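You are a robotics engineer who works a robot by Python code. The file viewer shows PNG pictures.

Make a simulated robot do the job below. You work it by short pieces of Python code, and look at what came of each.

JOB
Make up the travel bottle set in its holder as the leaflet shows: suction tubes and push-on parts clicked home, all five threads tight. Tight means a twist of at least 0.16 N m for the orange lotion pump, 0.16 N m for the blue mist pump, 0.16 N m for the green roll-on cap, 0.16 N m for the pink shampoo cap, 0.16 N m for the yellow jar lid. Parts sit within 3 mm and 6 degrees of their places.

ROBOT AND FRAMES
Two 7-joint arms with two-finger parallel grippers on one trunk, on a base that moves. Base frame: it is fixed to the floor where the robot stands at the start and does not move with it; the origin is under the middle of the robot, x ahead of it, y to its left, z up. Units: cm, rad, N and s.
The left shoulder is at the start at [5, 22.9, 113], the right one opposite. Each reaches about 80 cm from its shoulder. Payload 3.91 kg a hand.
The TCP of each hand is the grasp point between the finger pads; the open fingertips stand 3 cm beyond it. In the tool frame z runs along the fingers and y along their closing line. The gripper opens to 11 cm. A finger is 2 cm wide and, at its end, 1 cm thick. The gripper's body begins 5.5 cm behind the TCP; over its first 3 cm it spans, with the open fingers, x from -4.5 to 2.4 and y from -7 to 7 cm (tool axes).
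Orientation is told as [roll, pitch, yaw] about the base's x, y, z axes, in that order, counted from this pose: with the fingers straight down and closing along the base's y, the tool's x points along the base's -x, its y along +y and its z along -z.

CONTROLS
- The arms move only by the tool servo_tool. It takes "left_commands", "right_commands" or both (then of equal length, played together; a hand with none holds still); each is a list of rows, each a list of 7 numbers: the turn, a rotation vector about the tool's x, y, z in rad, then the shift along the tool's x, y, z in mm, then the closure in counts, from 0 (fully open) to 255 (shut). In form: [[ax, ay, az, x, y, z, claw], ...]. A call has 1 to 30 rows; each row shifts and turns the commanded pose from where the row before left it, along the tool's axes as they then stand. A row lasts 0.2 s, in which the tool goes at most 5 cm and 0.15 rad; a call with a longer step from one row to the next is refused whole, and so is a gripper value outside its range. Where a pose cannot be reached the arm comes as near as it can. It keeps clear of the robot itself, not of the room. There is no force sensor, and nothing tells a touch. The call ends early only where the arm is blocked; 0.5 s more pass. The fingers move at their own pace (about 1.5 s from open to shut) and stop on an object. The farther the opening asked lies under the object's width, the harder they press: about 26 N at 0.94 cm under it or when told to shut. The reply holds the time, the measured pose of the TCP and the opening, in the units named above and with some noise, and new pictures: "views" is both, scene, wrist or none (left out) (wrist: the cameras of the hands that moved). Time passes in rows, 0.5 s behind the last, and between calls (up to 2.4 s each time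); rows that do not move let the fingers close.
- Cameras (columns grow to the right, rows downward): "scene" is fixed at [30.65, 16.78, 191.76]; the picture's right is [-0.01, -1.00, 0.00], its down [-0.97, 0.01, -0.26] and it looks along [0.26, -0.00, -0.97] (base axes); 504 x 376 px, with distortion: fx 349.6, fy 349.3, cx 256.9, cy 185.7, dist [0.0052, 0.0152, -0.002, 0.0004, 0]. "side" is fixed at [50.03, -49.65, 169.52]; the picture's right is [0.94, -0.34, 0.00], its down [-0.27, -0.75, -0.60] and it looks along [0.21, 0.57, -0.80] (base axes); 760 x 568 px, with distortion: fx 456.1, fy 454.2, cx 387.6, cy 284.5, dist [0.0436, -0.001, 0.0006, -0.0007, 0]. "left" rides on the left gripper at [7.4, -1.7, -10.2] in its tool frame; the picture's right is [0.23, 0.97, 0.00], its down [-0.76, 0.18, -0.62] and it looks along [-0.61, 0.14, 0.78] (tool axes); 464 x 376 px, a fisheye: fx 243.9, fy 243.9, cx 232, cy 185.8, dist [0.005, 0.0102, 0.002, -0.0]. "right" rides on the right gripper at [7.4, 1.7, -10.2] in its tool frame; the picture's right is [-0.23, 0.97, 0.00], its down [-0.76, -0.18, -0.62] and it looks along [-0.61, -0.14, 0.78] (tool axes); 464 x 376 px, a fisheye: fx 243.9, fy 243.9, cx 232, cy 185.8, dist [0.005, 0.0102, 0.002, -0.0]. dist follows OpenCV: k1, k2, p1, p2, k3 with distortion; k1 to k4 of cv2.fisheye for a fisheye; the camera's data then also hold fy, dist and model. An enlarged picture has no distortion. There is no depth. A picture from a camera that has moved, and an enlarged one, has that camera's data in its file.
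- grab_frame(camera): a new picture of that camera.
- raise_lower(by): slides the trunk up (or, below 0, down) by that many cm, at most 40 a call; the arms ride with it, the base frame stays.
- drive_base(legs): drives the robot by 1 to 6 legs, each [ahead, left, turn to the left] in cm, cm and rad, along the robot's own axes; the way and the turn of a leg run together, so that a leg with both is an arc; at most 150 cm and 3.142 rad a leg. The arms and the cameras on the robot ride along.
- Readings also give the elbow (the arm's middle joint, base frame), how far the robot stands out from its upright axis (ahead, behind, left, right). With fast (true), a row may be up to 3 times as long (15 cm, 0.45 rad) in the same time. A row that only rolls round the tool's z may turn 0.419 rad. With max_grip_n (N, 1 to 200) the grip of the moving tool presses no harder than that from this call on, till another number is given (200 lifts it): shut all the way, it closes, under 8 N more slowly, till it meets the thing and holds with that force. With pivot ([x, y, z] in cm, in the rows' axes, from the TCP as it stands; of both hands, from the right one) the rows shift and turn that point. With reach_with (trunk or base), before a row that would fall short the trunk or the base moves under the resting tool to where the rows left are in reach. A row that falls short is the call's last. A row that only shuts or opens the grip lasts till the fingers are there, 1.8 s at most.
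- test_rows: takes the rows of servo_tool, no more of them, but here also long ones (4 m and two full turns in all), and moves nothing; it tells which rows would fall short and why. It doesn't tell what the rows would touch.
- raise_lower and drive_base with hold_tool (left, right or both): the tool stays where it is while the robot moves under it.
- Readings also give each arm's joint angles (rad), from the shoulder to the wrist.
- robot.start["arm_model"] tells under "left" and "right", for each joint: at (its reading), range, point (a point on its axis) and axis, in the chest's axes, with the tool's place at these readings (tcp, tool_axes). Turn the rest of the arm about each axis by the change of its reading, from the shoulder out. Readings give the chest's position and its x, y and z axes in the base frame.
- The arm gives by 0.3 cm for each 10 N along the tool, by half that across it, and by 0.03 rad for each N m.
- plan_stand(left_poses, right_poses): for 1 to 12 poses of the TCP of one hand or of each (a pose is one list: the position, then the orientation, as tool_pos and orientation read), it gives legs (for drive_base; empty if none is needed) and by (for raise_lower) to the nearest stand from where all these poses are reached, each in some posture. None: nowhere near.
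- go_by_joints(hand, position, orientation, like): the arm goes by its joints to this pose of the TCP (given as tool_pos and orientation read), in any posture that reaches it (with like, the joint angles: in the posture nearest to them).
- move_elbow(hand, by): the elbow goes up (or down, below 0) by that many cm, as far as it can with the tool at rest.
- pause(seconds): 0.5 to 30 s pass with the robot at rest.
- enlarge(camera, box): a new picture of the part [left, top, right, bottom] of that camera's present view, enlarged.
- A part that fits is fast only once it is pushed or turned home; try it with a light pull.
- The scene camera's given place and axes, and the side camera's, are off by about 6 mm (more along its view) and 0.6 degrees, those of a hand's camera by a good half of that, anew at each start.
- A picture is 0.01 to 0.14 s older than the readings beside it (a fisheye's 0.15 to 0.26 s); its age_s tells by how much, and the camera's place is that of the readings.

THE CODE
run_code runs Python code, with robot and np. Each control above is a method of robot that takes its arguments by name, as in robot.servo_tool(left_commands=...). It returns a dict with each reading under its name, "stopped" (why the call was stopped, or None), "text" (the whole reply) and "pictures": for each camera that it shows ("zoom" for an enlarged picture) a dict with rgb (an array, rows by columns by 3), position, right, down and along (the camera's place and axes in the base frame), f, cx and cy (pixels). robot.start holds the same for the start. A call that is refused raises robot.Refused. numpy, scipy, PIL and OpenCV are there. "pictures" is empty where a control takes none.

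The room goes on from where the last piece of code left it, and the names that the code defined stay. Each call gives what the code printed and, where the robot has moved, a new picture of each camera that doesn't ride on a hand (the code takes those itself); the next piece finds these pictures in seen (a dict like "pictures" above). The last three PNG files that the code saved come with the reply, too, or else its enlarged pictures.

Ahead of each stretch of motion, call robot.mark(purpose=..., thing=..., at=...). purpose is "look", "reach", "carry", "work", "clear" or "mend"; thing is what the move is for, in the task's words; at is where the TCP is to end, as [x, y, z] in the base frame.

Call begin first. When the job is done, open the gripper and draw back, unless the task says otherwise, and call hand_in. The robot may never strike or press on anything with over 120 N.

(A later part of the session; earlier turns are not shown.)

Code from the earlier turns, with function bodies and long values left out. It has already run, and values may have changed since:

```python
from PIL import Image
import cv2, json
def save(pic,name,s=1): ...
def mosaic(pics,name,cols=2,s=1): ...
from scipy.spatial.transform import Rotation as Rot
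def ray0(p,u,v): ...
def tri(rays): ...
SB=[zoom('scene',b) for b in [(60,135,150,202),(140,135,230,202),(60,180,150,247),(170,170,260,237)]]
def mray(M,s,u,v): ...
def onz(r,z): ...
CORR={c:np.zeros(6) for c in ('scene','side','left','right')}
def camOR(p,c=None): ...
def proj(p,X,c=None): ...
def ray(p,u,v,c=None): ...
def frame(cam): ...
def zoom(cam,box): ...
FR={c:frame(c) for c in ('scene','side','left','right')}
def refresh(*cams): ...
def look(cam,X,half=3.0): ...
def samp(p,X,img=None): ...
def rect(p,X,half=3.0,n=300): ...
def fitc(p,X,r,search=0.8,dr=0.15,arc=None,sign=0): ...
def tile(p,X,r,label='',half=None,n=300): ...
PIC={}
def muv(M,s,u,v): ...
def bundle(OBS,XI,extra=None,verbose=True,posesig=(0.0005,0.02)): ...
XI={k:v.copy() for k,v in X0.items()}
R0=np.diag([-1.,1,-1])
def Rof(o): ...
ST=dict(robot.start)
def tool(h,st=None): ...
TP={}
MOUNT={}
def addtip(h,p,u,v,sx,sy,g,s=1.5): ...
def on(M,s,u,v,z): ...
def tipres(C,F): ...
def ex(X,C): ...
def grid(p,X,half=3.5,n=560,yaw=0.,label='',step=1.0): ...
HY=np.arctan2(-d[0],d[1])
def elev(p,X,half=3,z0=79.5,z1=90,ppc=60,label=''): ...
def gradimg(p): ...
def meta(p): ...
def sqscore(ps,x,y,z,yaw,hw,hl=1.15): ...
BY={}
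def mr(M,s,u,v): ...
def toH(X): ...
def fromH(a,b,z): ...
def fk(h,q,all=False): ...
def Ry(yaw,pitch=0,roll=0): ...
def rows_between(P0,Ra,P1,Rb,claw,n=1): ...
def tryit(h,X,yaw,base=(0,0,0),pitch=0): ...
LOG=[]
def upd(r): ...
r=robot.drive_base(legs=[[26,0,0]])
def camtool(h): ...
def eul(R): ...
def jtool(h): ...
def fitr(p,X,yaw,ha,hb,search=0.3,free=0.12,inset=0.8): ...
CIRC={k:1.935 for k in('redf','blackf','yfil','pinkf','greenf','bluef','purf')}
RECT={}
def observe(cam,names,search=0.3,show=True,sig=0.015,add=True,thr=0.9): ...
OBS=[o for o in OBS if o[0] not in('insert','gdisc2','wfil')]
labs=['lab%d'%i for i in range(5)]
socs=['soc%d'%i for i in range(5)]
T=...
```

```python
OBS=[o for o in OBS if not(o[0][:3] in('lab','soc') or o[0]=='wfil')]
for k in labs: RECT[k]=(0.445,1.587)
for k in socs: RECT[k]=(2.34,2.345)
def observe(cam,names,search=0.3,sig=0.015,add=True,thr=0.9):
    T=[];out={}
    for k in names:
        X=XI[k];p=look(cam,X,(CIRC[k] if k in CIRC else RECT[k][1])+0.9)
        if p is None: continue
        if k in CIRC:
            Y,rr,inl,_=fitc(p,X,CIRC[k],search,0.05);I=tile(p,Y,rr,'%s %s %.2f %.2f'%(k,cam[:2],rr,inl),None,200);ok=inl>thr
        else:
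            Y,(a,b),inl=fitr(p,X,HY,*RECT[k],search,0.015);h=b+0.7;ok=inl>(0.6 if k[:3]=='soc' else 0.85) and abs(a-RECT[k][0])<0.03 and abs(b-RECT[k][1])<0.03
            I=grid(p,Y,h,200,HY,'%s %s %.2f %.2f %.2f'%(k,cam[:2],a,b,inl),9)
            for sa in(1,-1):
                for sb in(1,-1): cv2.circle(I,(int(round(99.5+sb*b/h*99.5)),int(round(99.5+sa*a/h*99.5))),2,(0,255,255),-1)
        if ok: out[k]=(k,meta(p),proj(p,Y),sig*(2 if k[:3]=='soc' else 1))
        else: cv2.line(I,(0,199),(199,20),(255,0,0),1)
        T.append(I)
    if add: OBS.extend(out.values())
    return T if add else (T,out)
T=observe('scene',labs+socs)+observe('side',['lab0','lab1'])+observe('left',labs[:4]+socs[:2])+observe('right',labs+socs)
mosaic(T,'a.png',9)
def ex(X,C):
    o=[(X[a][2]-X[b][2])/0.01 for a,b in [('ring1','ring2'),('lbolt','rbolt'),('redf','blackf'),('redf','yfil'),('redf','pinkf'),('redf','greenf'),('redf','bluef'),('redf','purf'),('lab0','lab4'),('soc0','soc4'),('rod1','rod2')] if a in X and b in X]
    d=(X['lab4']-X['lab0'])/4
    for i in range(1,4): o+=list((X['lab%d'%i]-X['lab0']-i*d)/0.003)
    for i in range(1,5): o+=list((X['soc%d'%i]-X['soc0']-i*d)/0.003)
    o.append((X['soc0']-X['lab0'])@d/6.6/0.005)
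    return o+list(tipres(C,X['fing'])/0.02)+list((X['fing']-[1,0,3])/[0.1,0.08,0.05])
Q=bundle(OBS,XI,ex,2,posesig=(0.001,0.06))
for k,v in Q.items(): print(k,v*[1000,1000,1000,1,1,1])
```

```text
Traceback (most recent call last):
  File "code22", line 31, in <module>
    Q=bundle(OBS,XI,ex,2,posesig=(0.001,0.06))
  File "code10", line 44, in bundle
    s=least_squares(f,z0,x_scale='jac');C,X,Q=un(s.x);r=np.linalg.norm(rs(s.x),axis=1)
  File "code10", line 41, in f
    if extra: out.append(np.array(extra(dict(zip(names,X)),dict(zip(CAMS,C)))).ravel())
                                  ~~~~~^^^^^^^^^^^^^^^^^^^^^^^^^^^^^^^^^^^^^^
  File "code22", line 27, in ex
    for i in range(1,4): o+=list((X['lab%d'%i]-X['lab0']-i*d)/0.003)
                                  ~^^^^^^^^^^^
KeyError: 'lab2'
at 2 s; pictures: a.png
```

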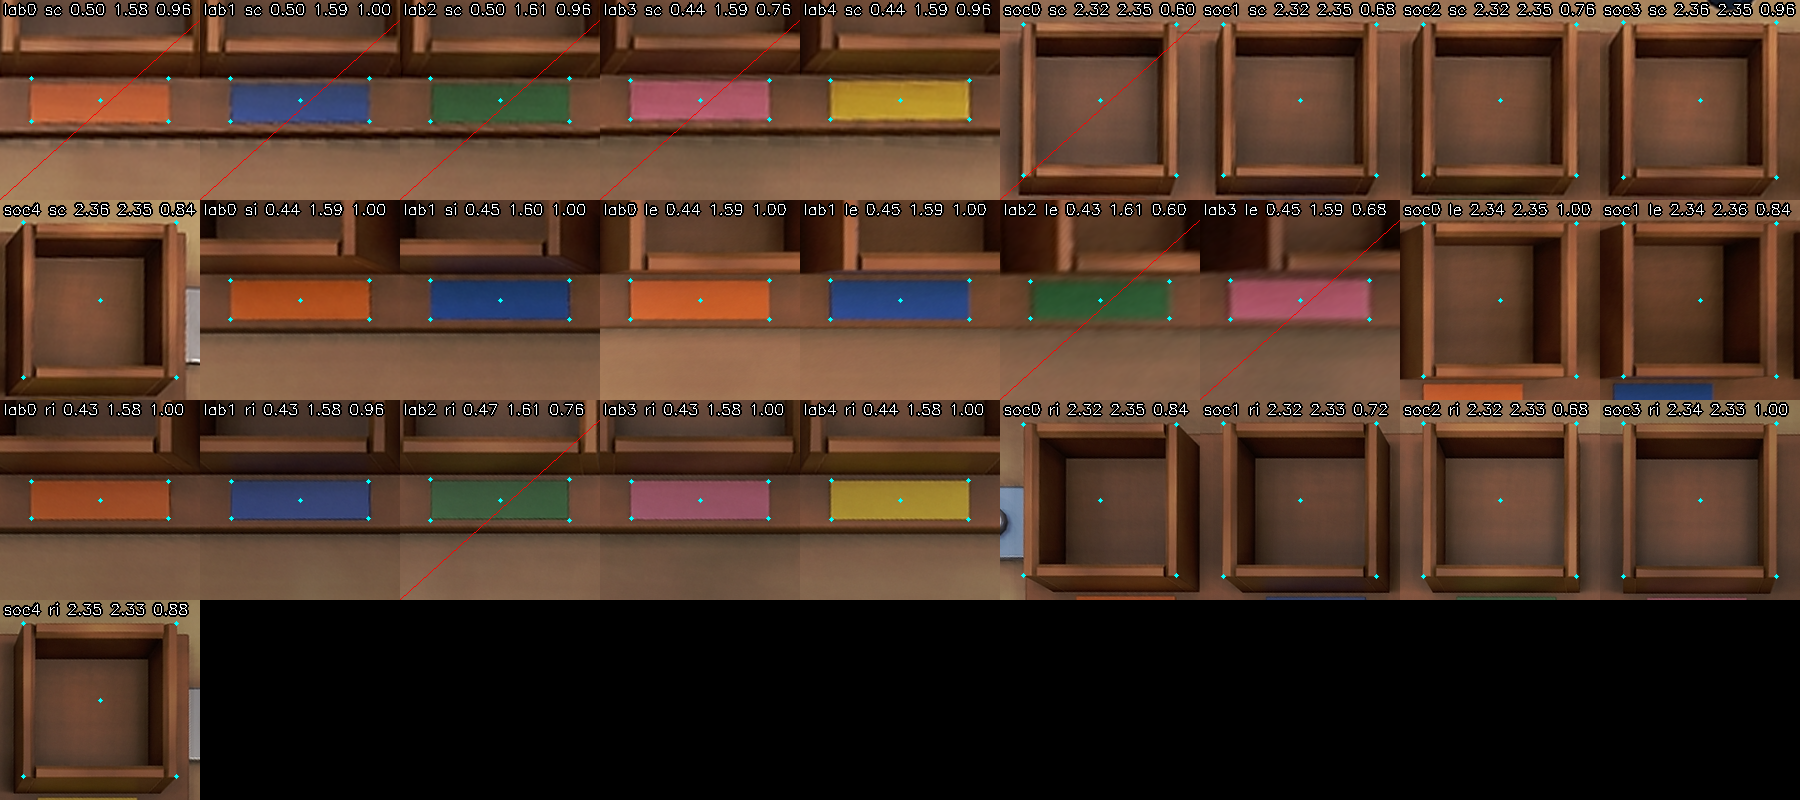

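```python
for k in labs+socs: OBS+=[(k,OBS[0][1],OBS[0][2],1e6),(k,OBS[1][1],OBS[1][2],1e6)]
Q=bundle(OBS,XI,ex,2,posesig=(0.001,0.06))
for k,v in Q.items(): print(k,v*[1000,1000,1000,1,1,1])
d=XI['soc0']-XI['soc4'];print(np.arctan2(-d[0],d[1]),np.linalg.norm(d)/4)
save(FR['left'],'a.png')
```

```text
scene [-0.005  0.006 -0.004  0.21   0.159 -0.015] [0.002 0.001 0.001 0.167 0.205 0.177] med res 0.018
side [ 0.002 -0.008  0.     0.008  0.333  0.388] [0.001 0.001 0.001 0.15  0.174 0.172] med res 0.02
left [ 0.002 -0.002  0.007 -0.08  -0.01   0.737] [0.002 0.001 0.001 0.023 0.052 0.166] med res 0.004
right [-0.003 -0.    -0.     0.059 -0.057  0.258] [0.002 0.001 0.001 0.027 0.049 0.17 ] med res 0.01
ball [ 59.76  -17.793  83.167] [0.13 0.08 0.25] sc:0.03 si:0.03
bbot [51.316  1.113 87.832] [0.1  0.04 0.18] sc:0.01 si:0.01 le:0.01
bcap [53.101 22.087 82.617] [0.11 0.08 0.22] sc:0.02 si:0.03 le:0.02 ri:0.02
bell [59.178 42.794 92.51 ] [0.12 0.13 0.23] sc:0.03 si:0.03
blackf [49.679 36.633 81.281] [0.1  0.06 0.19] si:0.00 le:0.00
bluef [45.483 79.321 81.281] [0.12 0.15 0.19] sc:0.00 le:0.00
bpump [58.679 -1.48  85.779] [0.12 0.08 0.24] sc:0.00 si:0.00
btube [58.997 -5.95  84.859] [0.12 0.08 0.25] sc:0.01 si:0.01
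button [ 71.066 -31.303  80.831] [0.15 0.1  0.27] sc:0.04 si:0.04
disc [62.843 18.145 81.06 ] [0.13 0.09 0.25] sc:0.03 si:0.03
fing [0.946 0.008 2.989] [0.01 0.06 0.05] sc:76.23 si:81.75
gbot [51.804 -8.586 86.67 ] [0.1  0.05 0.18] sc:0.02 si:0.01 le:0.00 ri:0.02
gdisc [49.251 65.121 80.612] [0.13 0.19 0.26] sc:0.04 si:0.04
ghous [59.23  -9.963 83.655] [0.11 0.05 0.19] sc:0.01 si:0.00 le:0.00 ri:0.00 ri:0.01
greenf [45.956 72.133 81.279] [0.12 0.13 0.19] sc:0.01 le:0.01
insert [ 59.501 -13.963  83.758] [0.11 0.05 0.19] sc:0.00 si:0.00 ri:0.01
lab0 [67.548  8.823 80.326] [0.11 0.05 0.19] si:0.01 le:0.00 ri:0.01 sc:7.99 si:9.27
lab1 [67.987  2.237 80.326] [0.12 0.05 0.19] si:0.01 le:0.00 ri:0.01 sc:9.39 si:12.33
lab2 [68.426 -4.35  80.326] [0.12 0.05 0.19] sc:14.10 si:16.68
lab3 [ 68.865 -10.937  80.326] [0.12 0.06 0.19] ri:0.00 sc:19.89 si:21.55
lab4 [ 69.304 -17.523  80.326] [0.12 0.06 0.19] sc:0.00 ri:0.01 sc:26.06 si:26.65
lbolt [70.216 13.484 80.133] [0.14 0.09 0.23] sc:0.02 si:0.02
obot [59.553 64.678 88.609] [0.12 0.12 0.18] sc:0.01 si:0.00 le:0.01 le:0.00
opump [58.069  7.525 85.949] [0.12 0.08 0.24] sc:0.00 si:0.00
otube [58.383  3.012 85.708] [0.12 0.08 0.24] sc:0.00 si:0.00
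pbot [ 53.77  -30.265  88.214] [0.11 0.08 0.18] sc:0.01 si:0.00 ri:0.00
pcap [ 94.776 -14.893  82.498] [0.19 0.09 0.26] sc:0.01 si:0.01
pinkf [ 78.065 -27.835  81.282] [0.14 0.08 0.19] sc:0.01 si:0.01 ri:0.00
purf [45.    86.514 81.281] [0.13 0.17 0.19] sc:0.00 le:0.00
rbolt [ 72.58  -21.8    80.133] [0.15 0.09 0.23] sc:0.02 si:0.02
redf [50.601 27.682 81.281] [0.1  0.05 0.19] si:0.01 le:0.00 ri:0.01
ring1 [ 63.044 -29.49   79.831] [0.13 0.1  0.21] sc:0.01 si:0.01 ri:0.04
ring2 [52.993 15.52  79.831] [0.11 0.07 0.21] sc:0.04 si:0.01 le:0.08 ri:0.03
rod1 [67.377 67.579 93.25 ] [0.14 0.17 0.21] sc:0.03 si:0.03
rod2 [68.029 58.133 93.25 ] [0.14 0.15 0.21] sc:0.03 si:0.04
soc0 [70.497  9.02  82.057] [0.12 0.05 0.19] le:0.00 ri:0.01 sc:11.23 si:12.11
soc1 [70.936  2.433 82.056] [0.12 0.05 0.19] sc:0.01 le:0.00 ri:0.02 sc:12.32 si:14.31
soc2 [71.375 -4.154 82.056] [0.12 0.05 0.19] sc:0.02 ri:0.01 sc:16.24 si:17.97
soc3 [ 71.814 -10.74   82.057] [0.12 0.06 0.19] sc:0.02 ri:0.01 sc:21.49 si:22.39
soc4 [ 72.253 -17.327  82.057] [0.12 0.06 0.19] sc:0.02 ri:0.02 sc:27.32 si:27.19
ybot [ 53.842 -21.326  84.804] [0.11 0.06 0.19] sc:0.01 si:0.00 ri:0.01 ri:0.00
yfil [ 85.184 -14.77   81.278] [0.15 0.07 0.19] sc:0.01 si:0.01 ri:0.01
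ylid [49.498 50.019 82.244] [0.13 0.27 0.35] le:0.02 si:0.02
('left', np.float64(38.79), np.float64(26.9), np.float64(119.6)) [-0.555 -0.435  0.107  0.013  0.039  0.088]
('left', np.float64(64.54), np.float64(27.01), np.float64(119.56)) [ 0.51   0.532  0.616  0.049 -0.025 -0.051]
('right', np.float64(32.63), np.float64(-9.65), np.float64(119.55)) [ 0.022 -0.378 -0.55  -0.028 -0.003  0.045]
('right', np.float64(58.41), np.float64(-9.55), np.float64(119.5)) [-0.238  0.124 -0.27  -0.037  0.015 -0.065]
0.06655431060009753 6.601291127666646
at 2 s; pictures: a.png
```

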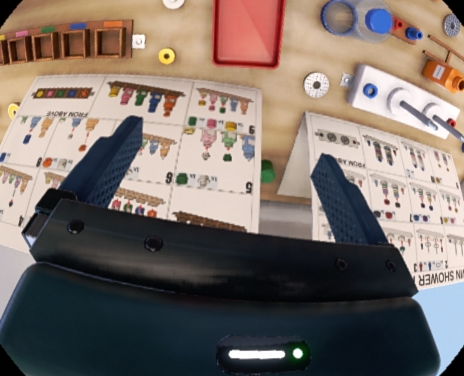

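```python
from scipy.spatial.transform import Slerp
HY=0.0666;exx=np.array([np.cos(HY),np.sin(HY),0]);ey=np.array([-np.sin(HY),np.cos(HY),0]);hc=XI['soc2'].copy()
UP=np.array([0,0,1.])
CMD={}
for h in ('left','right'):
    CMD[h]=[(tool(h)[0]+camtool(h)[0]+jtool(h)[0])/3,Ry(0.003),11.0]
def cl(w): return float(np.clip(255*(1-w/11.0),0,255))
def W(P=None,R=None,w=None,v=4.2,blend=4.0): return dict(P=P,R=R,w=w,v=v,blend=blend)
def traj(h,wps,wmax=0.14,acc=1.6):
    P=[CMD[h][0]];Rs=[CMD[h][1]];ws=[CMD[h][2]]
    for w in wps:
        P.append(P[-1] if w['P'] is None else np.array(w['P'],float));Rs.append(Rs[-1] if w['R'] is None else w['R']);ws.append(ws[-1] if w['w'] is None else w['w'])
    P=np.array(P);n=len(wps);Ls=np.linalg.norm(np.diff(P,axis=0),axis=1)
    u=np.linspace(0,n,n*200+1);X=np.stack([np.interp(u,np.arange(n+1),P[:,k]) for k in range(3)],1)
    for i in range(1,n):
        b=wps[i-1]['blend']
        if b<=0 or Ls[i-1]<1e-6 or Ls[i]<1e-6: continue
        f0=min(b/Ls[i-1],.5);f1=min(b/Ls[i],.5);A=P[i]+(P[i-1]-P[i])*f0;B=P[i]+(P[i+1]-P[i])*f1
        m=(u>=i-f0)&(u<=i+f1);t=np.where(u[m]<i,(u[m]-(i-f0))/f0/2,.5+(u[m]-i)/f1/2)[:,None];X[m]=(1-t)**2*A+2*t*(1-t)*P[i]+t*t*B
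    SL=Slerp(np.arange(n+1),Rot.from_matrix(np.array(Rs)));RR=SL(u)
    seg=np.minimum(((u[1:]+u[:-1])/2).astype(int),n-1);v=np.array([w['v'] for w in wps])[seg]
    dx=np.linalg.norm(np.diff(X,axis=0),axis=1);da=(RR[:-1].inv()*RR[1:]).magnitude()
    ds=np.maximum(np.maximum(dx,da*20),1e-6);vm=np.minimum(v*ds/np.maximum(dx,1e-9),wmax*ds/np.maximum(da,1e-9));vm=np.minimum(vm,6)
    V=np.concatenate([[0],np.minimum(vm[1:],vm[:-1]),[0]])
    for i in range(len(ds)): V[i+1]=min(V[i+1],np.sqrt(V[i]**2+2*acc*ds[i]))
    for i in range(len(ds)-1,-1,-1): V[i]=min(V[i],np.sqrt(V[i+1]**2+2*acc*ds[i]))
    t=np.concatenate([[0],np.cumsum(2*ds/np.maximum(V[1:]+V[:-1],1e-9))]);N=max(1,int(np.ceil(t[-1])))
    uu=np.interp(np.linspace(0,t[-1],N+1)[1:],t,u)
    return [(np.array([np.interp(a,u,X[:,k]) for k in range(3)]),SL(a).as_matrix(),float(np.interp(a,np.arange(n+1),ws))) for a in uu]
def torows(h,tr):
    P,R,w=CMD[h];out=[]
    for P1,R1,w1 in tr:
        out.append([float(x) for x in(*Rot.from_matrix(R.T@R1).as_rotvec(),*(R.T@(P1-P)*10),cl(w1))]);P,R=P1,R1
    return out
def status(h):
    P,R=tool(h);Pc,Rc=camtool(h);Pj,Rj=jtool(h);C=CMD[h]
    print(h,'cmd',C[0].round(2),eul(C[1]).round(3),'read-cmd',(P-C[0]).round(2),'cam-cmd',(Pc-C[0]).round(2),'fk-cmd',(Pj-C[0]).round(2),'rot mrad',(Rot.from_matrix(R@C[1].T).as_rotvec()*1000).round(0),'open',ST[h+'_opening'],'q',ST[h+'_joint angles'],'chest',ST['chest position'])
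def play(trs,test=True,quiet=False,**kw):
    n=max(len(t) for t in trs.values());trs={h:list(t)+[t[-1]]*(n-len(t)) for h,t in trs.items()}
    for a in range(0,n,30):
        args={h+'_commands':torows(h,t[a:a+30]) for h,t in trs.items()}
        if test:
            tx=robot.test_rows(**args)['text']
            if 'every row is in reach' not in tx: print(tx);raise RuntimeError('not in reach')
        r=robot.servo_tool(**args,**kw);upd(r)
        for h,t in trs.items(): CMD[h]=list(t[a:a+30][-1])
        LOG[-1]['cmd']={h:[np.copy(x) for x in CMD[h]] for h in CMD}
        refresh(*trs);LOG[-1]['cam']={h:camtool(h) for h in trs}
        if r.get('stopped'): print(r['text']);raise RuntimeError('stopped')
    if not quiet:
        for h in trs: status(h)
    return r
def go(h,*wps,**kw): return play({h:traj(h,wps)},**kw)
def grip(h,w,**kw): return play({h:[(CMD[h][0],CMD[h][1],w)]},test=False,**kw)
YAW={k:BY[k][3] for k in BY};SH={k:XI[k][2]-(2.08 if k=='ybot' else 1.94) for k in BY}
X=XI['obot'];tgt=np.array([X[0],X[1],93.8])
robot.mark(purpose='reach',thing='orange bottle',at=[X[0],X[1],SH['obot']+1.0])
tr=traj('left',[W([X[0]+1,X[1]-3,104],Ry(YAW['obot']+np.pi/2-0.1),6.2,blend=7),W(tgt,Ry(YAW['obot']+np.pi/2),6.0)])
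print(len(tr),np.array([t[0] for t in tr]).round(1).tolist())
play({'left':tr})
save(FR['left'],'a.png',2)
```

```text
16 [[71.7, 29.4, 109.2], [71.0, 31.5, 108.9], [70.0, 34.5, 108.4], [68.9, 37.6, 107.9], [67.8, 40.6, 107.4], [66.8, 43.7, 106.9], [65.7, 46.8, 106.4], [64.6, 49.9, 105.9], [63.6, 52.9, 105.4], [62.5, 56.0, 104.9], [61.6, 58.6, 104.1], [60.9, 60.7, 102.7], [60.2, 62.8, 100.0], [59.8, 63.9, 96.6], [59.6, 64.5, 94.5], [59.6, 64.7, 93.8]]
left cmd [59.55 64.68 93.8 ] [0.    0.    1.532] read-cmd [ 0.06  0.11 -0.01] cam-cmd [ 0.2   0.05 -0.03] fk-cmd [0.17 0.11 0.05] rot mrad [1. 1. 3.] open 5.97 q [1.452, 1.602, -1.461, 1.304, -1.566, 1.566, -1.908] chest [25.85, 0.01, 112.97]
at 6 s; pictures: scene, side, a.png
```

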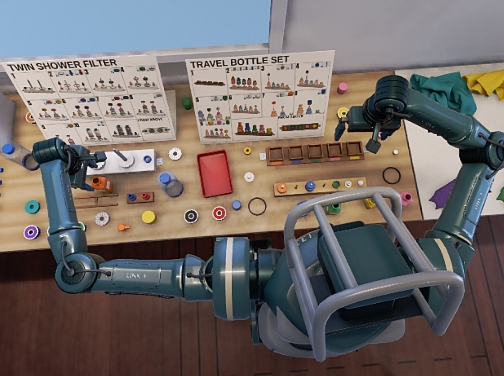

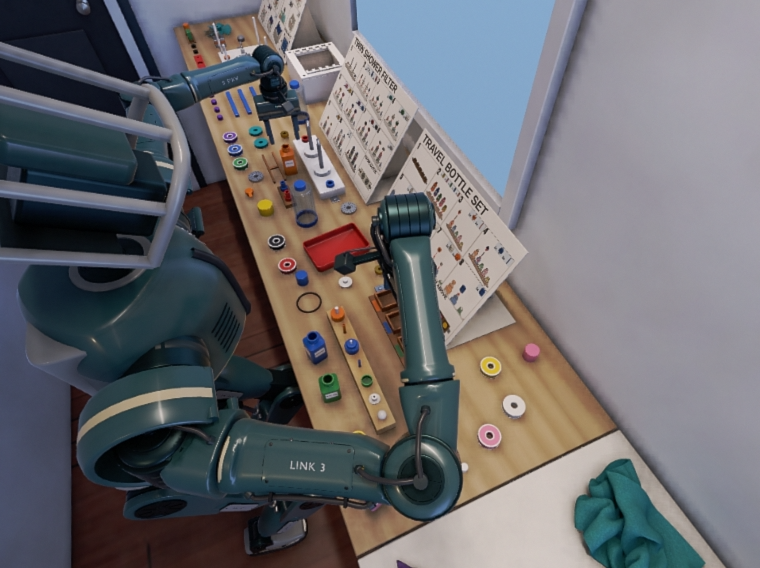

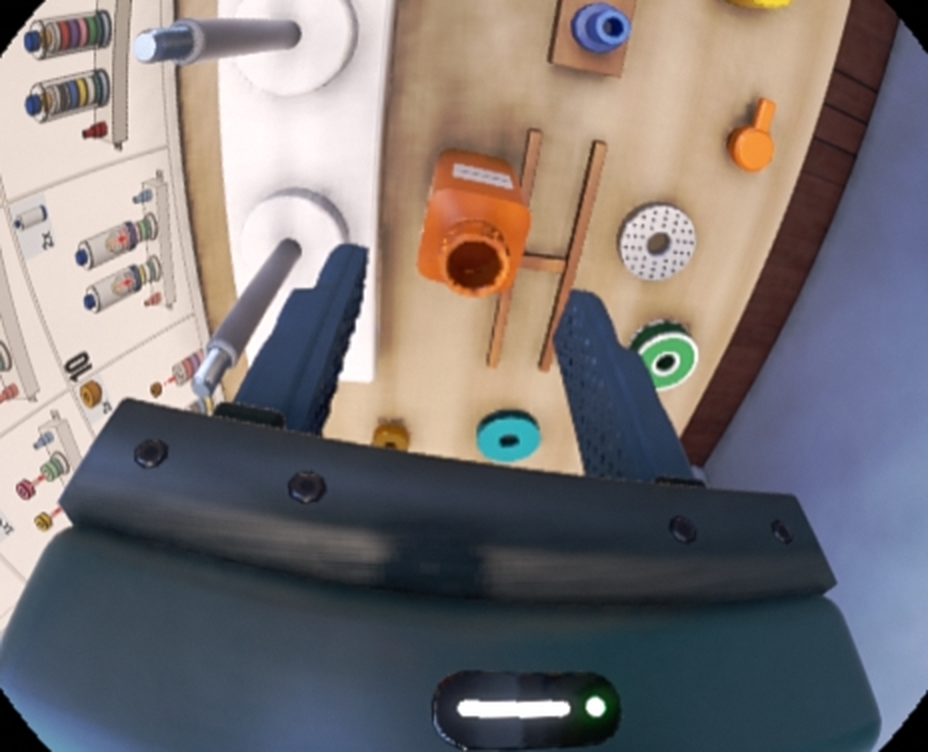

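```python
def tipview(h,g,name='b.png'):
    P,R=camtool(h);T=[]
    for s in (-1,1):
        p=look(h,P+R@np.array([0,s*g,2.7]),1.4);TP[h,s]=p
        I=cv2.resize((255*(p['rgb']/255.)**0.55).astype(np.uint8),None,fx=1.5,fy=1.5,interpolation=cv2.INTER_CUBIC)
        for x in (-1,1):
            uv=(proj(p,P+R@np.array([x*XI['fing'][0],s*(g+XI['fing'][1]),XI['fing'][2]]))+.5)*1.5-.5;cv2.circle(I,tuple(np.round(uv).astype(int)),2,(255,0,0),-1);print(s,x,uv.round(0))
        T.append(I)
    mosaic(T,name,2)
T=observe('left',['obot'],0.5,sig=0.01);mosaic(T,'a.png',4)
tipview('left',3.0)
HP={}
P,R=camtool('left');HP['l90side']=(look('side',P+[0,0,9],13),P,R);HP['l90scene']=(look('scene',P+[0,0,9],13),P,R)
mosaic([HP['l90side'][0],HP['l90scene'][0]],'c.png',2,1.2)
```

```text
-1 -1 [364. 467.]
-1 1 [392. 209.]
1 -1 [274. 448.]
1 1 [370. 214.]
at 6 s; pictures: a.png, b.png, c.png
```

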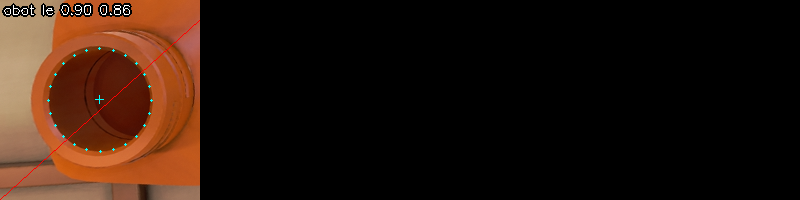

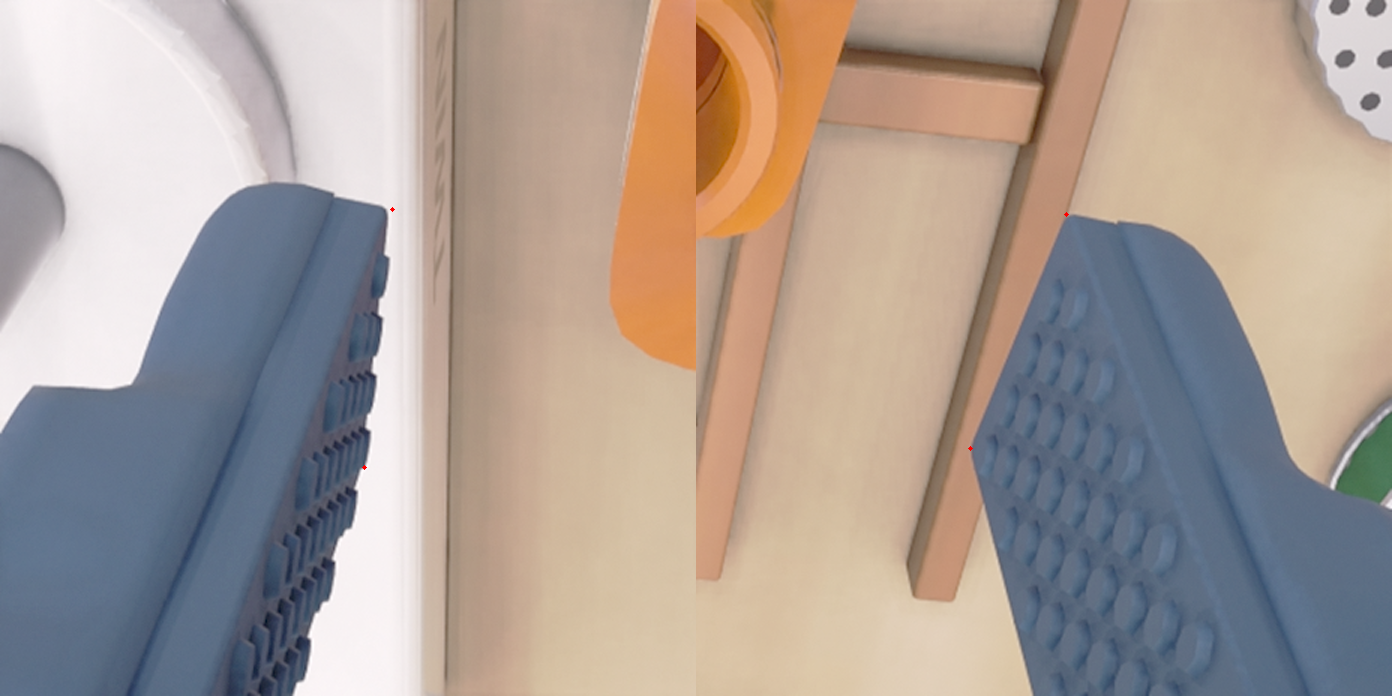

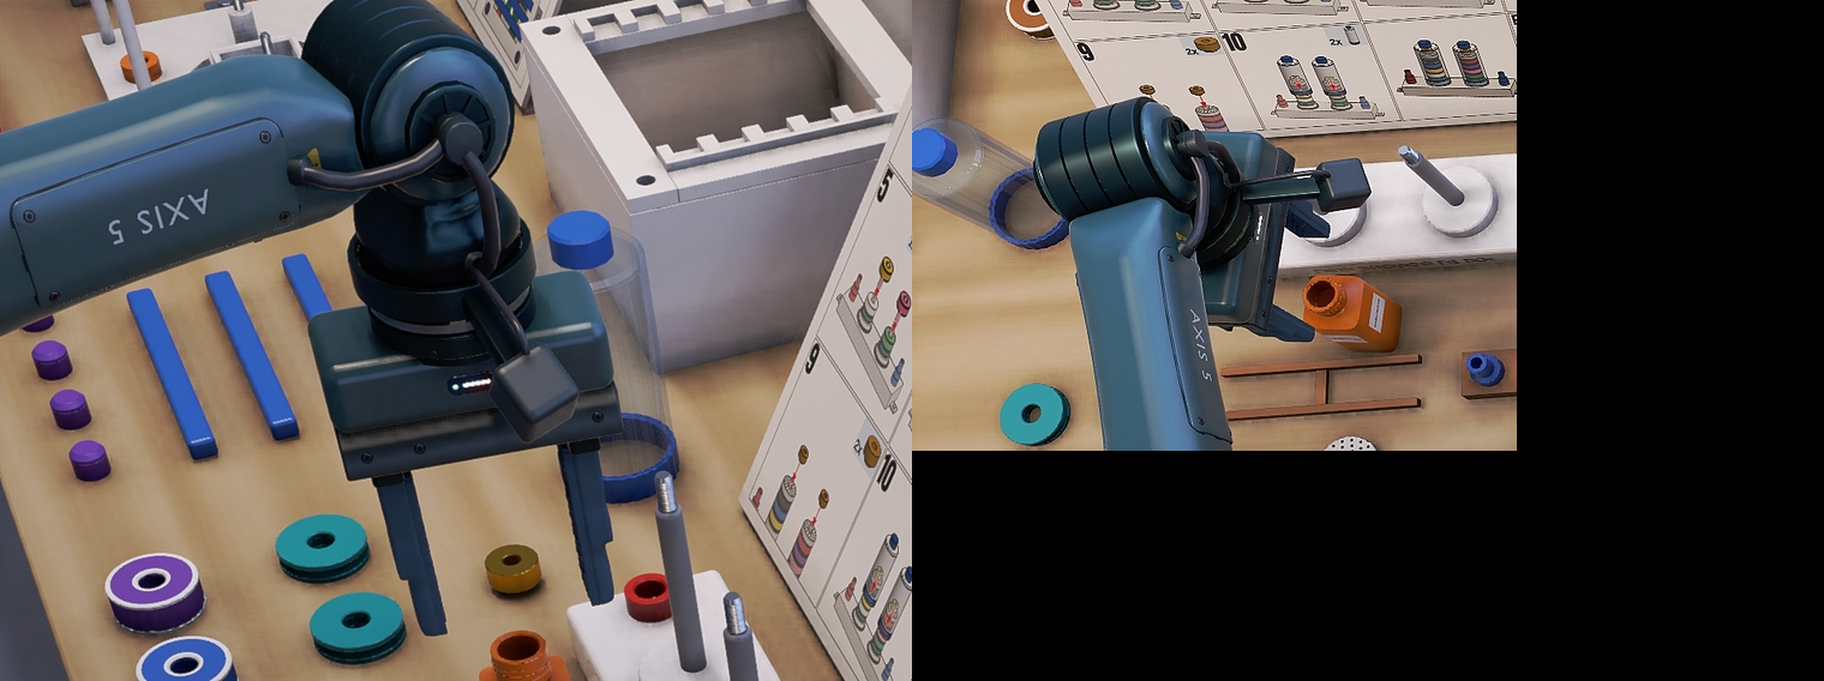

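```python
addtip('left',TP['left',-1],386,208,1,-1,3.0);addtip('left',TP['left',1],374,215,1,1,3.0);addtip('left',TP['left',1],275,451,-1,1,3.0)
observe('left',['obot'],0.5,sig=0.01,thr=0.8)
T=observe('side',['greenf','bluef','purf'])+observe('scene',['redf','blackf'])+observe('left',['greenf'],thr=0.7)
def rebundle(v=1):
    global hc
    Q=bundle(OBS,XI,ex,v,posesig=(0.001,0.06));hc=XI['soc2'].copy()
    for k in BY: SH[k]=XI[k][2]-(2.08 if k=='ybot' else 1.94)
    print('fing',XI['fing'],'soc2',XI['soc2']);return Q
Q=rebundle()
for k,v in Q.items(): print(np.array(k[1:]),v*[1000,1000,1000,1,1,1])
def intool(h,p,X):
    "a point as a hand camera sees it, in the tool frame"
    o,Rc=camOR(p,np.zeros(6));t,Rm=MOUNT[h];return t+Rm@(Rc.T@(np.array(X)-o))
def seen_at(h,k,X=None,r=None,search=0.4,arc=None,dr=0.04,sign=0):
    X=XI[k] if X is None else np.array(X,float);r=r or CIRC[k];p=look(h,X,r+0.9);Y,rr,inl,_=fitc(p,X,r,search,dr,arc,sign)
    t=intool(h,p,Y) if h in CMD else Y
    print(k,'world',Y,'tool',t,'r %.3f inl %.2f'%(rr,inl));return Y,t,tile(p,Y,rr,k+' %.2f %.2f'%(rr,inl),None,300)
Y,t,I=seen_at('left','obot');print(XI['obot']);mosaic(T+[I],'a.png',7)
```

```text
scene [-0.005  0.006 -0.004  0.22   0.263 -0.112] [0.002 0.001 0.001 0.144 0.175 0.107] med res 0.017
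side [ 0.002 -0.008  0.    -0.045  0.268  0.285] [0.001 0.001 0.001 0.12  0.125 0.127] med res 0.014
left [ 0.002 -0.002  0.007 -0.077 -0.004  0.608] [0.002 0.001 0.001 0.018 0.04  0.08 ] med res 0.004
right [-0.003 -0.    -0.001  0.056 -0.046  0.127] [0.002 0.001 0.001 0.026 0.042 0.077] med res 0.01
fing [0.956 0.058 2.992] soc2 [71.322 -4.146 82.178]
[ 38.79  26.9  119.6 ] [-0.441 -0.495  0.019  0.03   0.035  0.095]
[ 61.2   57.29 103.98] [-0.155  0.019  0.167 -0.005 -0.003 -0.016]
[ 64.54  27.01 119.56] [ 0.559  0.692  0.616  0.055 -0.026 -0.061]
[ 32.63  -9.65 119.55] [ 0.028 -0.421 -0.605 -0.035 -0.004  0.051]
[ 58.41  -9.55 119.5 ] [-0.268  0.135 -0.299 -0.041  0.016 -0.058]
obot world [59.474 64.674 88.729] tool [0.05  0.27  5.037] r 0.902 inl 0.84
[59.481 64.668 88.729]
at 6 s; pictures: none, as the robot has not moved
```

```python
def aim(h,t,want):
    return CMD[h][0]+CMD[h][1]@(np.array(t)-np.array(want))
P=aim('left',t,[0,0,-0.94]);print(P)
go('left',W(P+UP*3.5,Ry(YAW['obot']+np.pi/2-0.003),5.4,v=3),W(P,None,5.0,v=2))
grip('left',2.8)
Y,t,I=seen_at('left','obot',sign=0);HELD=t.copy()
mosaic([I,cv2.resize(FR['left']['rgb'],(370,300))],'a.png',2,2)
```

```text
[59.281 64.638 87.823]
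left cmd [59.28 64.64 87.82] [0.    0.    1.529] read-cmd [ 0.11  0.17 -0.01] cam-cmd [ 0.14  0.02 -0.12] fk-cmd [0.15 0.08 0.09] rot mrad [-1. -6. -3.] open 4.97 q [1.339, 1.595, -1.548, 1.297, -1.504, 1.368, -1.925] chest [25.84, 0.01, 112.97]
left cmd [59.28 64.64 87.82] [0.    0.    1.529] read-cmd [ 0.1   0.18 -0.  ] cam-cmd [ 0.13  0.02 -0.12] fk-cmd [0.16 0.08 0.09] rot mrad [-1. -6. -3.] open 3.76 q [1.339, 1.595, -1.548, 1.297, -1.504, 1.368, -1.925] chest [25.85, 0.01, 112.97]
obot world [59.424 64.543 88.729] tool [ 0.115 -0.026 -1.027] r 0.888 inl 0.94
at 8 s; pictures: scene, side, a.png
```

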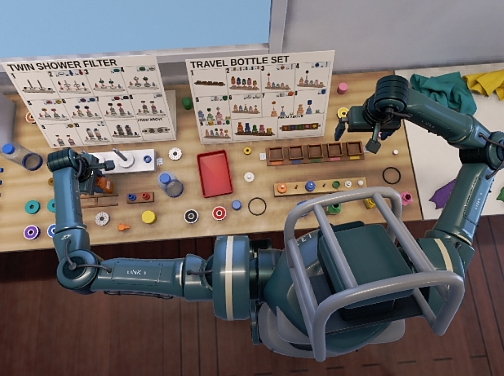

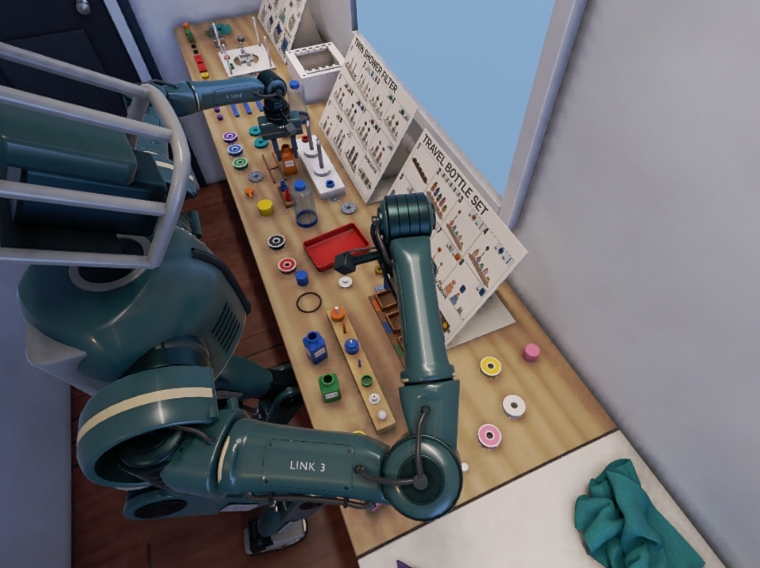

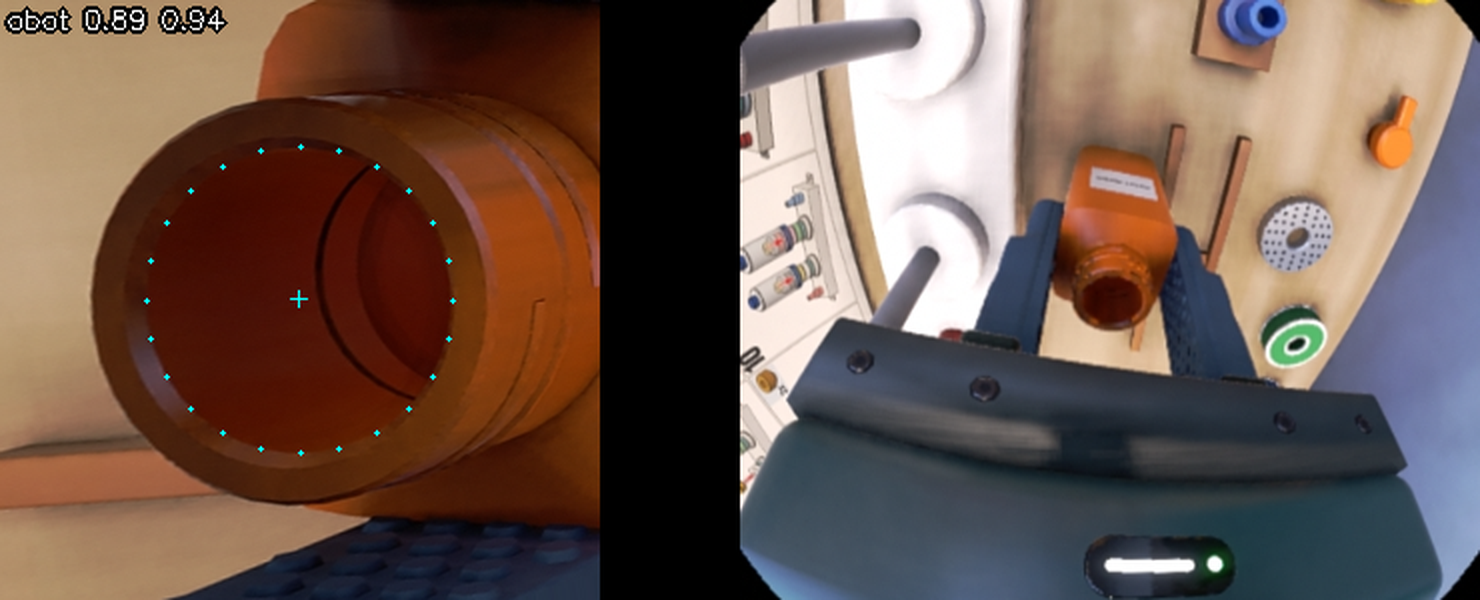

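```python
def est(h):
    "best guess of the true tool pose"
    P=(tool(h)[0]+camtool(h)[0]+2*jtool(h)[0])/4
    R=Rot.from_matrix([tool(h)[1],camtool(h)[1],jtool(h)[1]]).mean().as_matrix();return P,R
def byrad(h,t,rr,r):
    o=MOUNT[h][0]+MOUNT[h][1]@CORR[h][3:];return o+(t-o)*r/rr
HELD=byrad('left',t,0.888,0.9);print(HELD)
P0=CMD['left'][0].copy();ZP=P0[2];S=XI['soc0']
robot.mark(purpose='carry',thing='orange bottle',at=[S[0],S[1],ZP+0.7])
hov=np.array([S[0]-0.15,S[1]-0.08,ZP+4.0])
tl=traj('left',[W(P0+UP*15.5,blend=6),W([66,32,103.3],Ry(HY+np.pi/2),blend=8),W(hov+UP*6.5,blend=5),W(hov,v=3)])
X=XI['pbot'];trr=traj('right',[W([X[0]+2,X[1]+2,102],Ry(YAW['pbot']),6.2,blend=7),W([X[0],X[1],X[2]+5],w=6.0)])
print(len(tl),len(trr),np.array([t[0] for t in tl]).round(1).tolist())
play({'left':tl,'right':trr})
mosaic([FR['left'],FR['right']],'a.png',2,2)
```

```text
[ 0.022 -0.004 -0.91 ]
22 10 [[59.3, 64.6, 88.6], [59.3, 64.6, 90.7], [59.3, 64.6, 94.3], [59.3, 64.6, 98.4], [59.6, 63.0, 101.9], [60.4, 59.4, 103.3], [61.2, 55.5, 103.3], [62.0, 51.6, 103.3], [62.8, 47.6, 103.3], [63.6, 43.7, 103.3], [64.4, 39.8, 103.3], [65.2, 35.9, 103.2], [66.0, 31.9, 102.9], [66.7, 28.0, 102.3], [67.5, 24.2, 101.6], [68.2, 20.3, 100.8], [68.9, 16.4, 99.9], [69.6, 12.6, 99.1], [70.1, 9.8, 97.4], [70.3, 8.9, 94.7], [70.3, 8.9, 92.6], [70.3, 8.9, 91.8]]
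left cmd [70.29  8.94 91.82] [0.    0.    1.637] read-cmd [ 0.05  0.27 -0.2 ] cam-cmd [ 0.09  0.22 -0.27] fk-cmd [ 0.21  0.22 -0.1 ] rot mrad [3. 2. 4.] open 3.75 q [1.447, 0.52, -1.485, 1.754, -1.672, 1.614, -0.278] chest [25.85, 0.01, 112.91]
right cmd [ 53.72 -30.26  93.32] [0.    0.    0.349] read-cmd [-0.04 -0.07  0.15] cam-cmd [-0.04  0.07  0.04] fk-cmd [ 0.07 -0.06  0.15] rot mrad [-1. -4.  2.] open 5.97 q [1.353, 1.51, -1.368, 2.466, -1.593, 1.571, -2.534] chest [25.85, 0.01, 112.91]
at 13 s; pictures: scene, side, a.png
```

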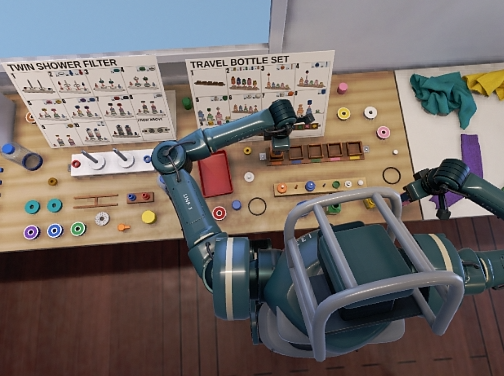

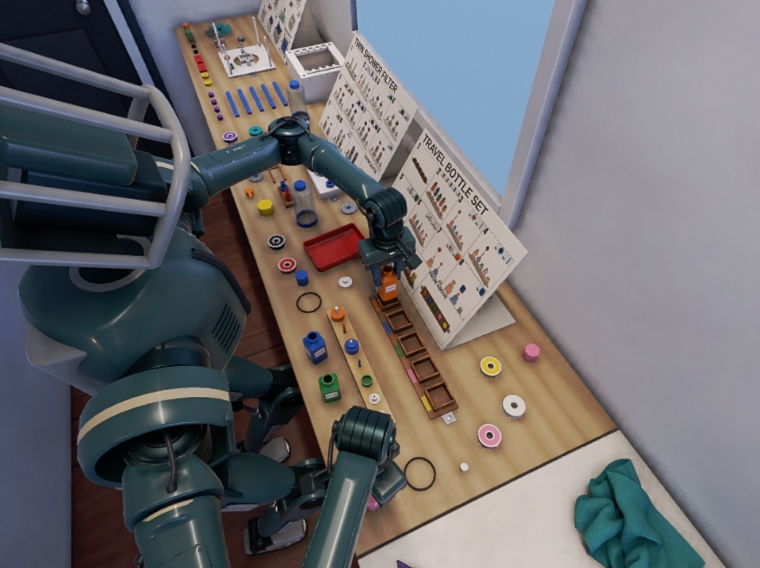

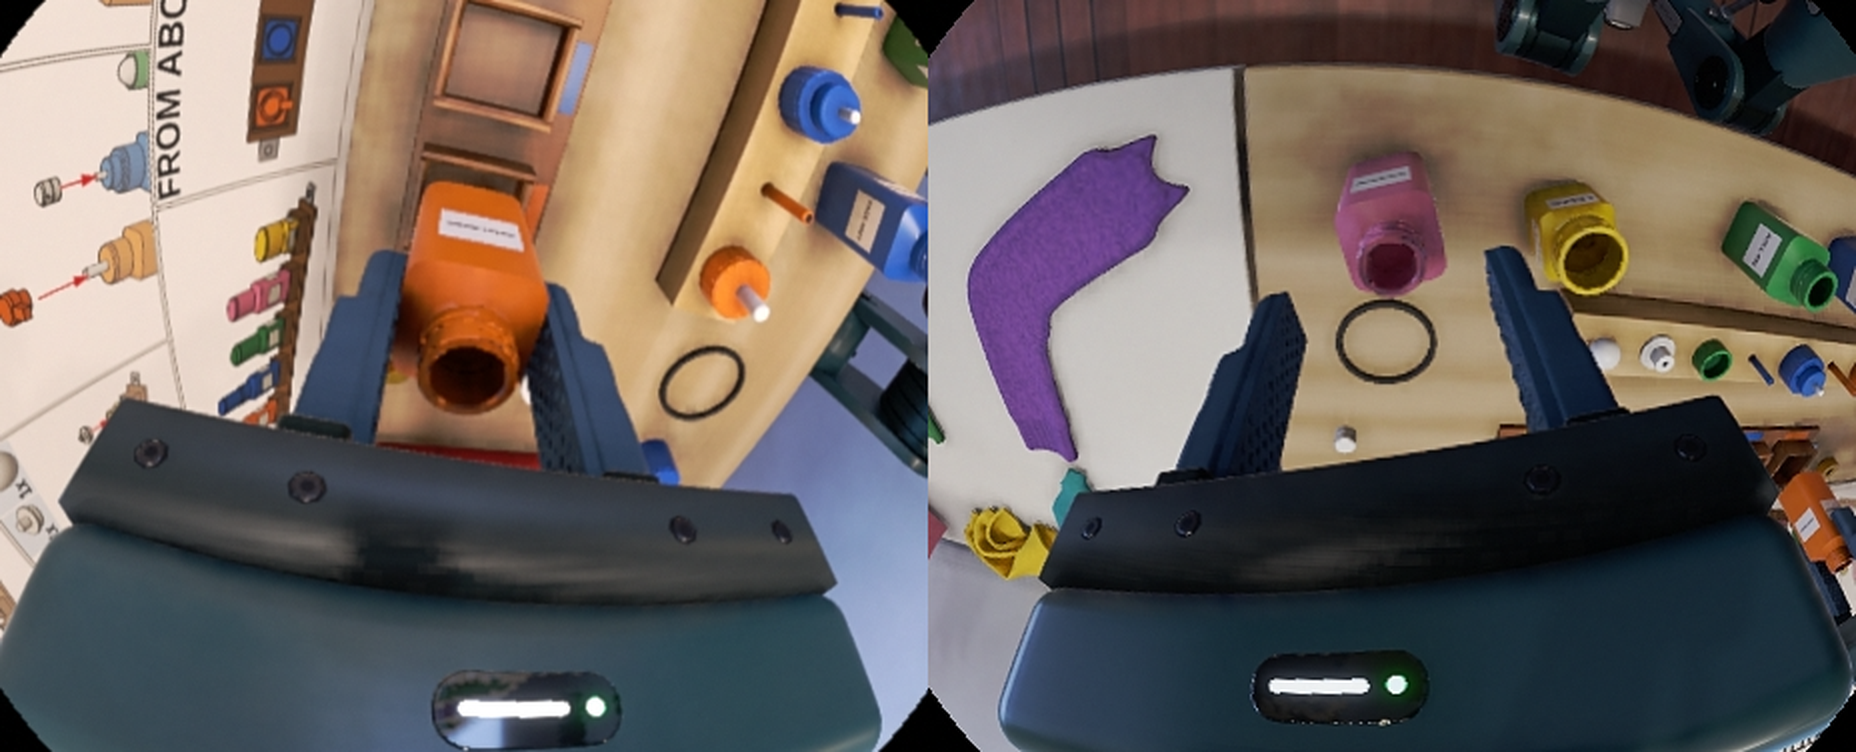

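```python
T=observe('left',['soc1','lab1'],0.4)+observe('right',['pbot','ybot','gbot','insert','ghous'],0.4,thr=0.8)+observe('side',labs[1:]+socs[1:])
Q=rebundle()
def key(p): return (p['cam'],)+tuple(np.round(p['position'],2))
def truetool(h,Q):
    "tool pose as located by landmarks in the adjustment"
    p=FR[h];o,Rc=camOR(p,CORR[h]+Q[key(p)]);t,Rm=MOUNT[h];c=CORR[h]
    Rmm=Rm@Rot.from_rotvec(c[:3]).as_matrix();R=Rc@Rmm.T;return o-R@(t+Rm@c[3:]),R
for h in('left','right'):
    P,R=truetool(h,Q);Pe,Re=est(h);print(h,'true-cmd',P-CMD[h][0],eul(R),'est-cmd',Pe-CMD[h][0],eul(Re))
P,R=truetool('left',Q);B=P+R@(HELD+[0,0,9.0]);print('bottom',B,'socket',XI['soc0'])
def outline(p,C,yaw,hw,col=(0,255,255),I=None,s=2):
    I=cv2.resize(p['rgb'],None,fx=s,fy=s,interpolation=cv2.INTER_CUBIC) if I is None else I
    A=yaw+np.pi/4+np.arange(4)*np.pi/2;Qs=np.array(C)+np.stack([np.cos(A),np.sin(A),0*A],1)*hw*2**.5
    cv2.polylines(I,[np.round(((proj(p,Qs)+.5)*s-.5)*16).astype(np.int32)],True,col,1,cv2.LINE_AA,4);return I
V=[]
for c in('side','scene','left'):
    p=look(c,XI['soc0']+[0,0,1],3.5);s=700/p['rgb'].shape[0];I=outline(p,XI['soc0'],HY,2.345,s=s);V.append(outline(p,B,HY,1.89,(255,255,255),I,s)[:, (I.shape[1]-600)//2:][:,:600])
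mosaic(T,'a.png',8);mosaic(V,'b.png',3)
```

```text
scene [-0.005  0.006 -0.003  0.213  0.231 -0.082] [0.002 0.001 0.001 0.138 0.168 0.097] med res 0.017
side [ 0.002 -0.007  0.    -0.102  0.289  0.349] [0.001 0.001 0.001 0.109 0.119 0.107] med res 0.012
left [ 0.002 -0.002  0.007 -0.076 -0.003  0.6  ] [0.002 0.001 0.001 0.018 0.039 0.079] med res 0.004
right [-0.003 -0.     0.     0.057 -0.04   0.121] [0.002 0.001 0.001 0.023 0.041 0.077] med res 0.009
fing [0.957 0.061 2.992] soc2 [71.281 -4.127 82.202]
Traceback (most recent call last):
  File "code29", line 10, in <module>
    P,R=truetool(h,Q);Pe,Re=est(h);print(h,'true-cmd',P-CMD[h][0],eul(R),'est-cmd',Pe-CMD[h][0],eul(Re))
        ~~~~~~~~^^^^^
  File "code29", line 7, in truetool
    p=FR[h];o,Rc=camOR(p,CORR[h]+Q[key(p)]);t,Rm=MOUNT[h];c=CORR[h]
                                 ~^^^^^^^^
KeyError: ('left', np.float64(72.61), np.float64(1.9), np.float64(101.75))
at 13 s; pictures: 384_zoom.png, 385_zoom.png, 386_zoom.png
```

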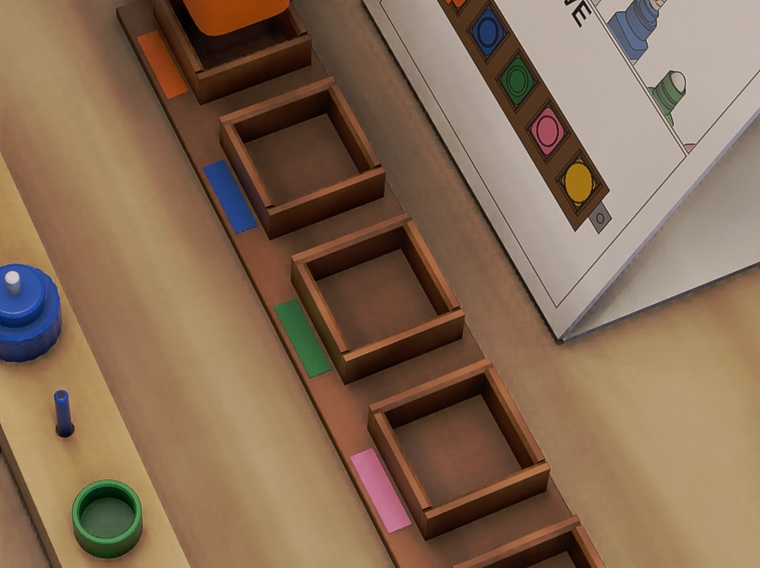

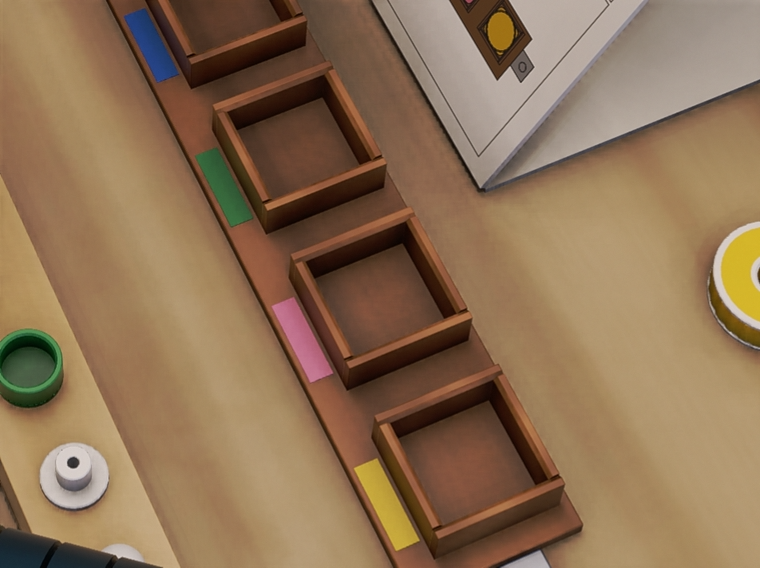

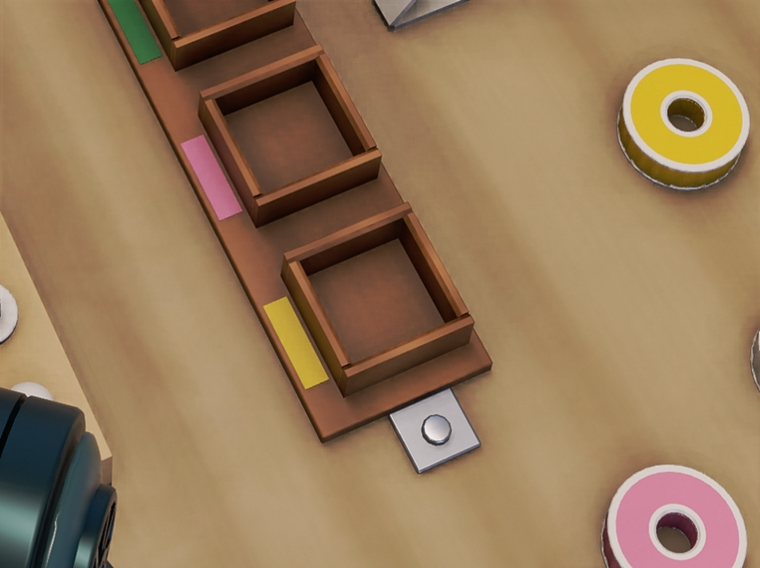

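```python
def outline(p,C,yaw,hw,col=(0,255,255),I=None,s=2):
    I=cv2.resize(p['rgb'],None,fx=s,fy=s,interpolation=cv2.INTER_CUBIC) if I is None else I
    A=yaw+np.pi/4+np.arange(4)*np.pi/2;Qs=np.array(C)+np.stack([np.cos(A),np.sin(A),0*A],1)*hw*2**.5
    cv2.polylines(I,[np.round(((proj(p,Qs)+.5)*s-.5)*16).astype(np.int32)],True,col,1,cv2.LINE_AA,4);return I
P,R=est('left');B=P+R@(HELD+[0,0,9.0]);print('bottom',B,'socket',XI['soc0'])
V=[]
for c in('side','scene','left'):
    p=look(c,XI['soc0']+[0,0,1],3.5);s=700/p['rgb'].shape[0];I=outline(p,XI['soc0'],HY,2.345,s=s);V.append(outline(p,B,HY,1.89,(255,255,255),I,s)[:, (I.shape[1]-600)//2:][:,:600])
p=look('left',XI['soc1'],3.5);print(fitr(p,XI['soc1'],HY,2.34,2.345,0.4,0.04),XI['soc1'])
mosaic(T,'a.png',8);mosaic(V,'b.png',3);Image.fromarray(grid(p,XI['soc1'],3.5,561,HY)).save('c.png')
```

```text
bottom [70.426  9.164 83.565] socket [70.405  9.035 82.202]
(array([70.777,  2.471, 82.202]), (np.float64(2.3260799999999997), np.float64(2.30484)), np.float64(0.76)) [70.843  2.454 82.202]
at 13 s; pictures: a.png, b.png, c.png
```

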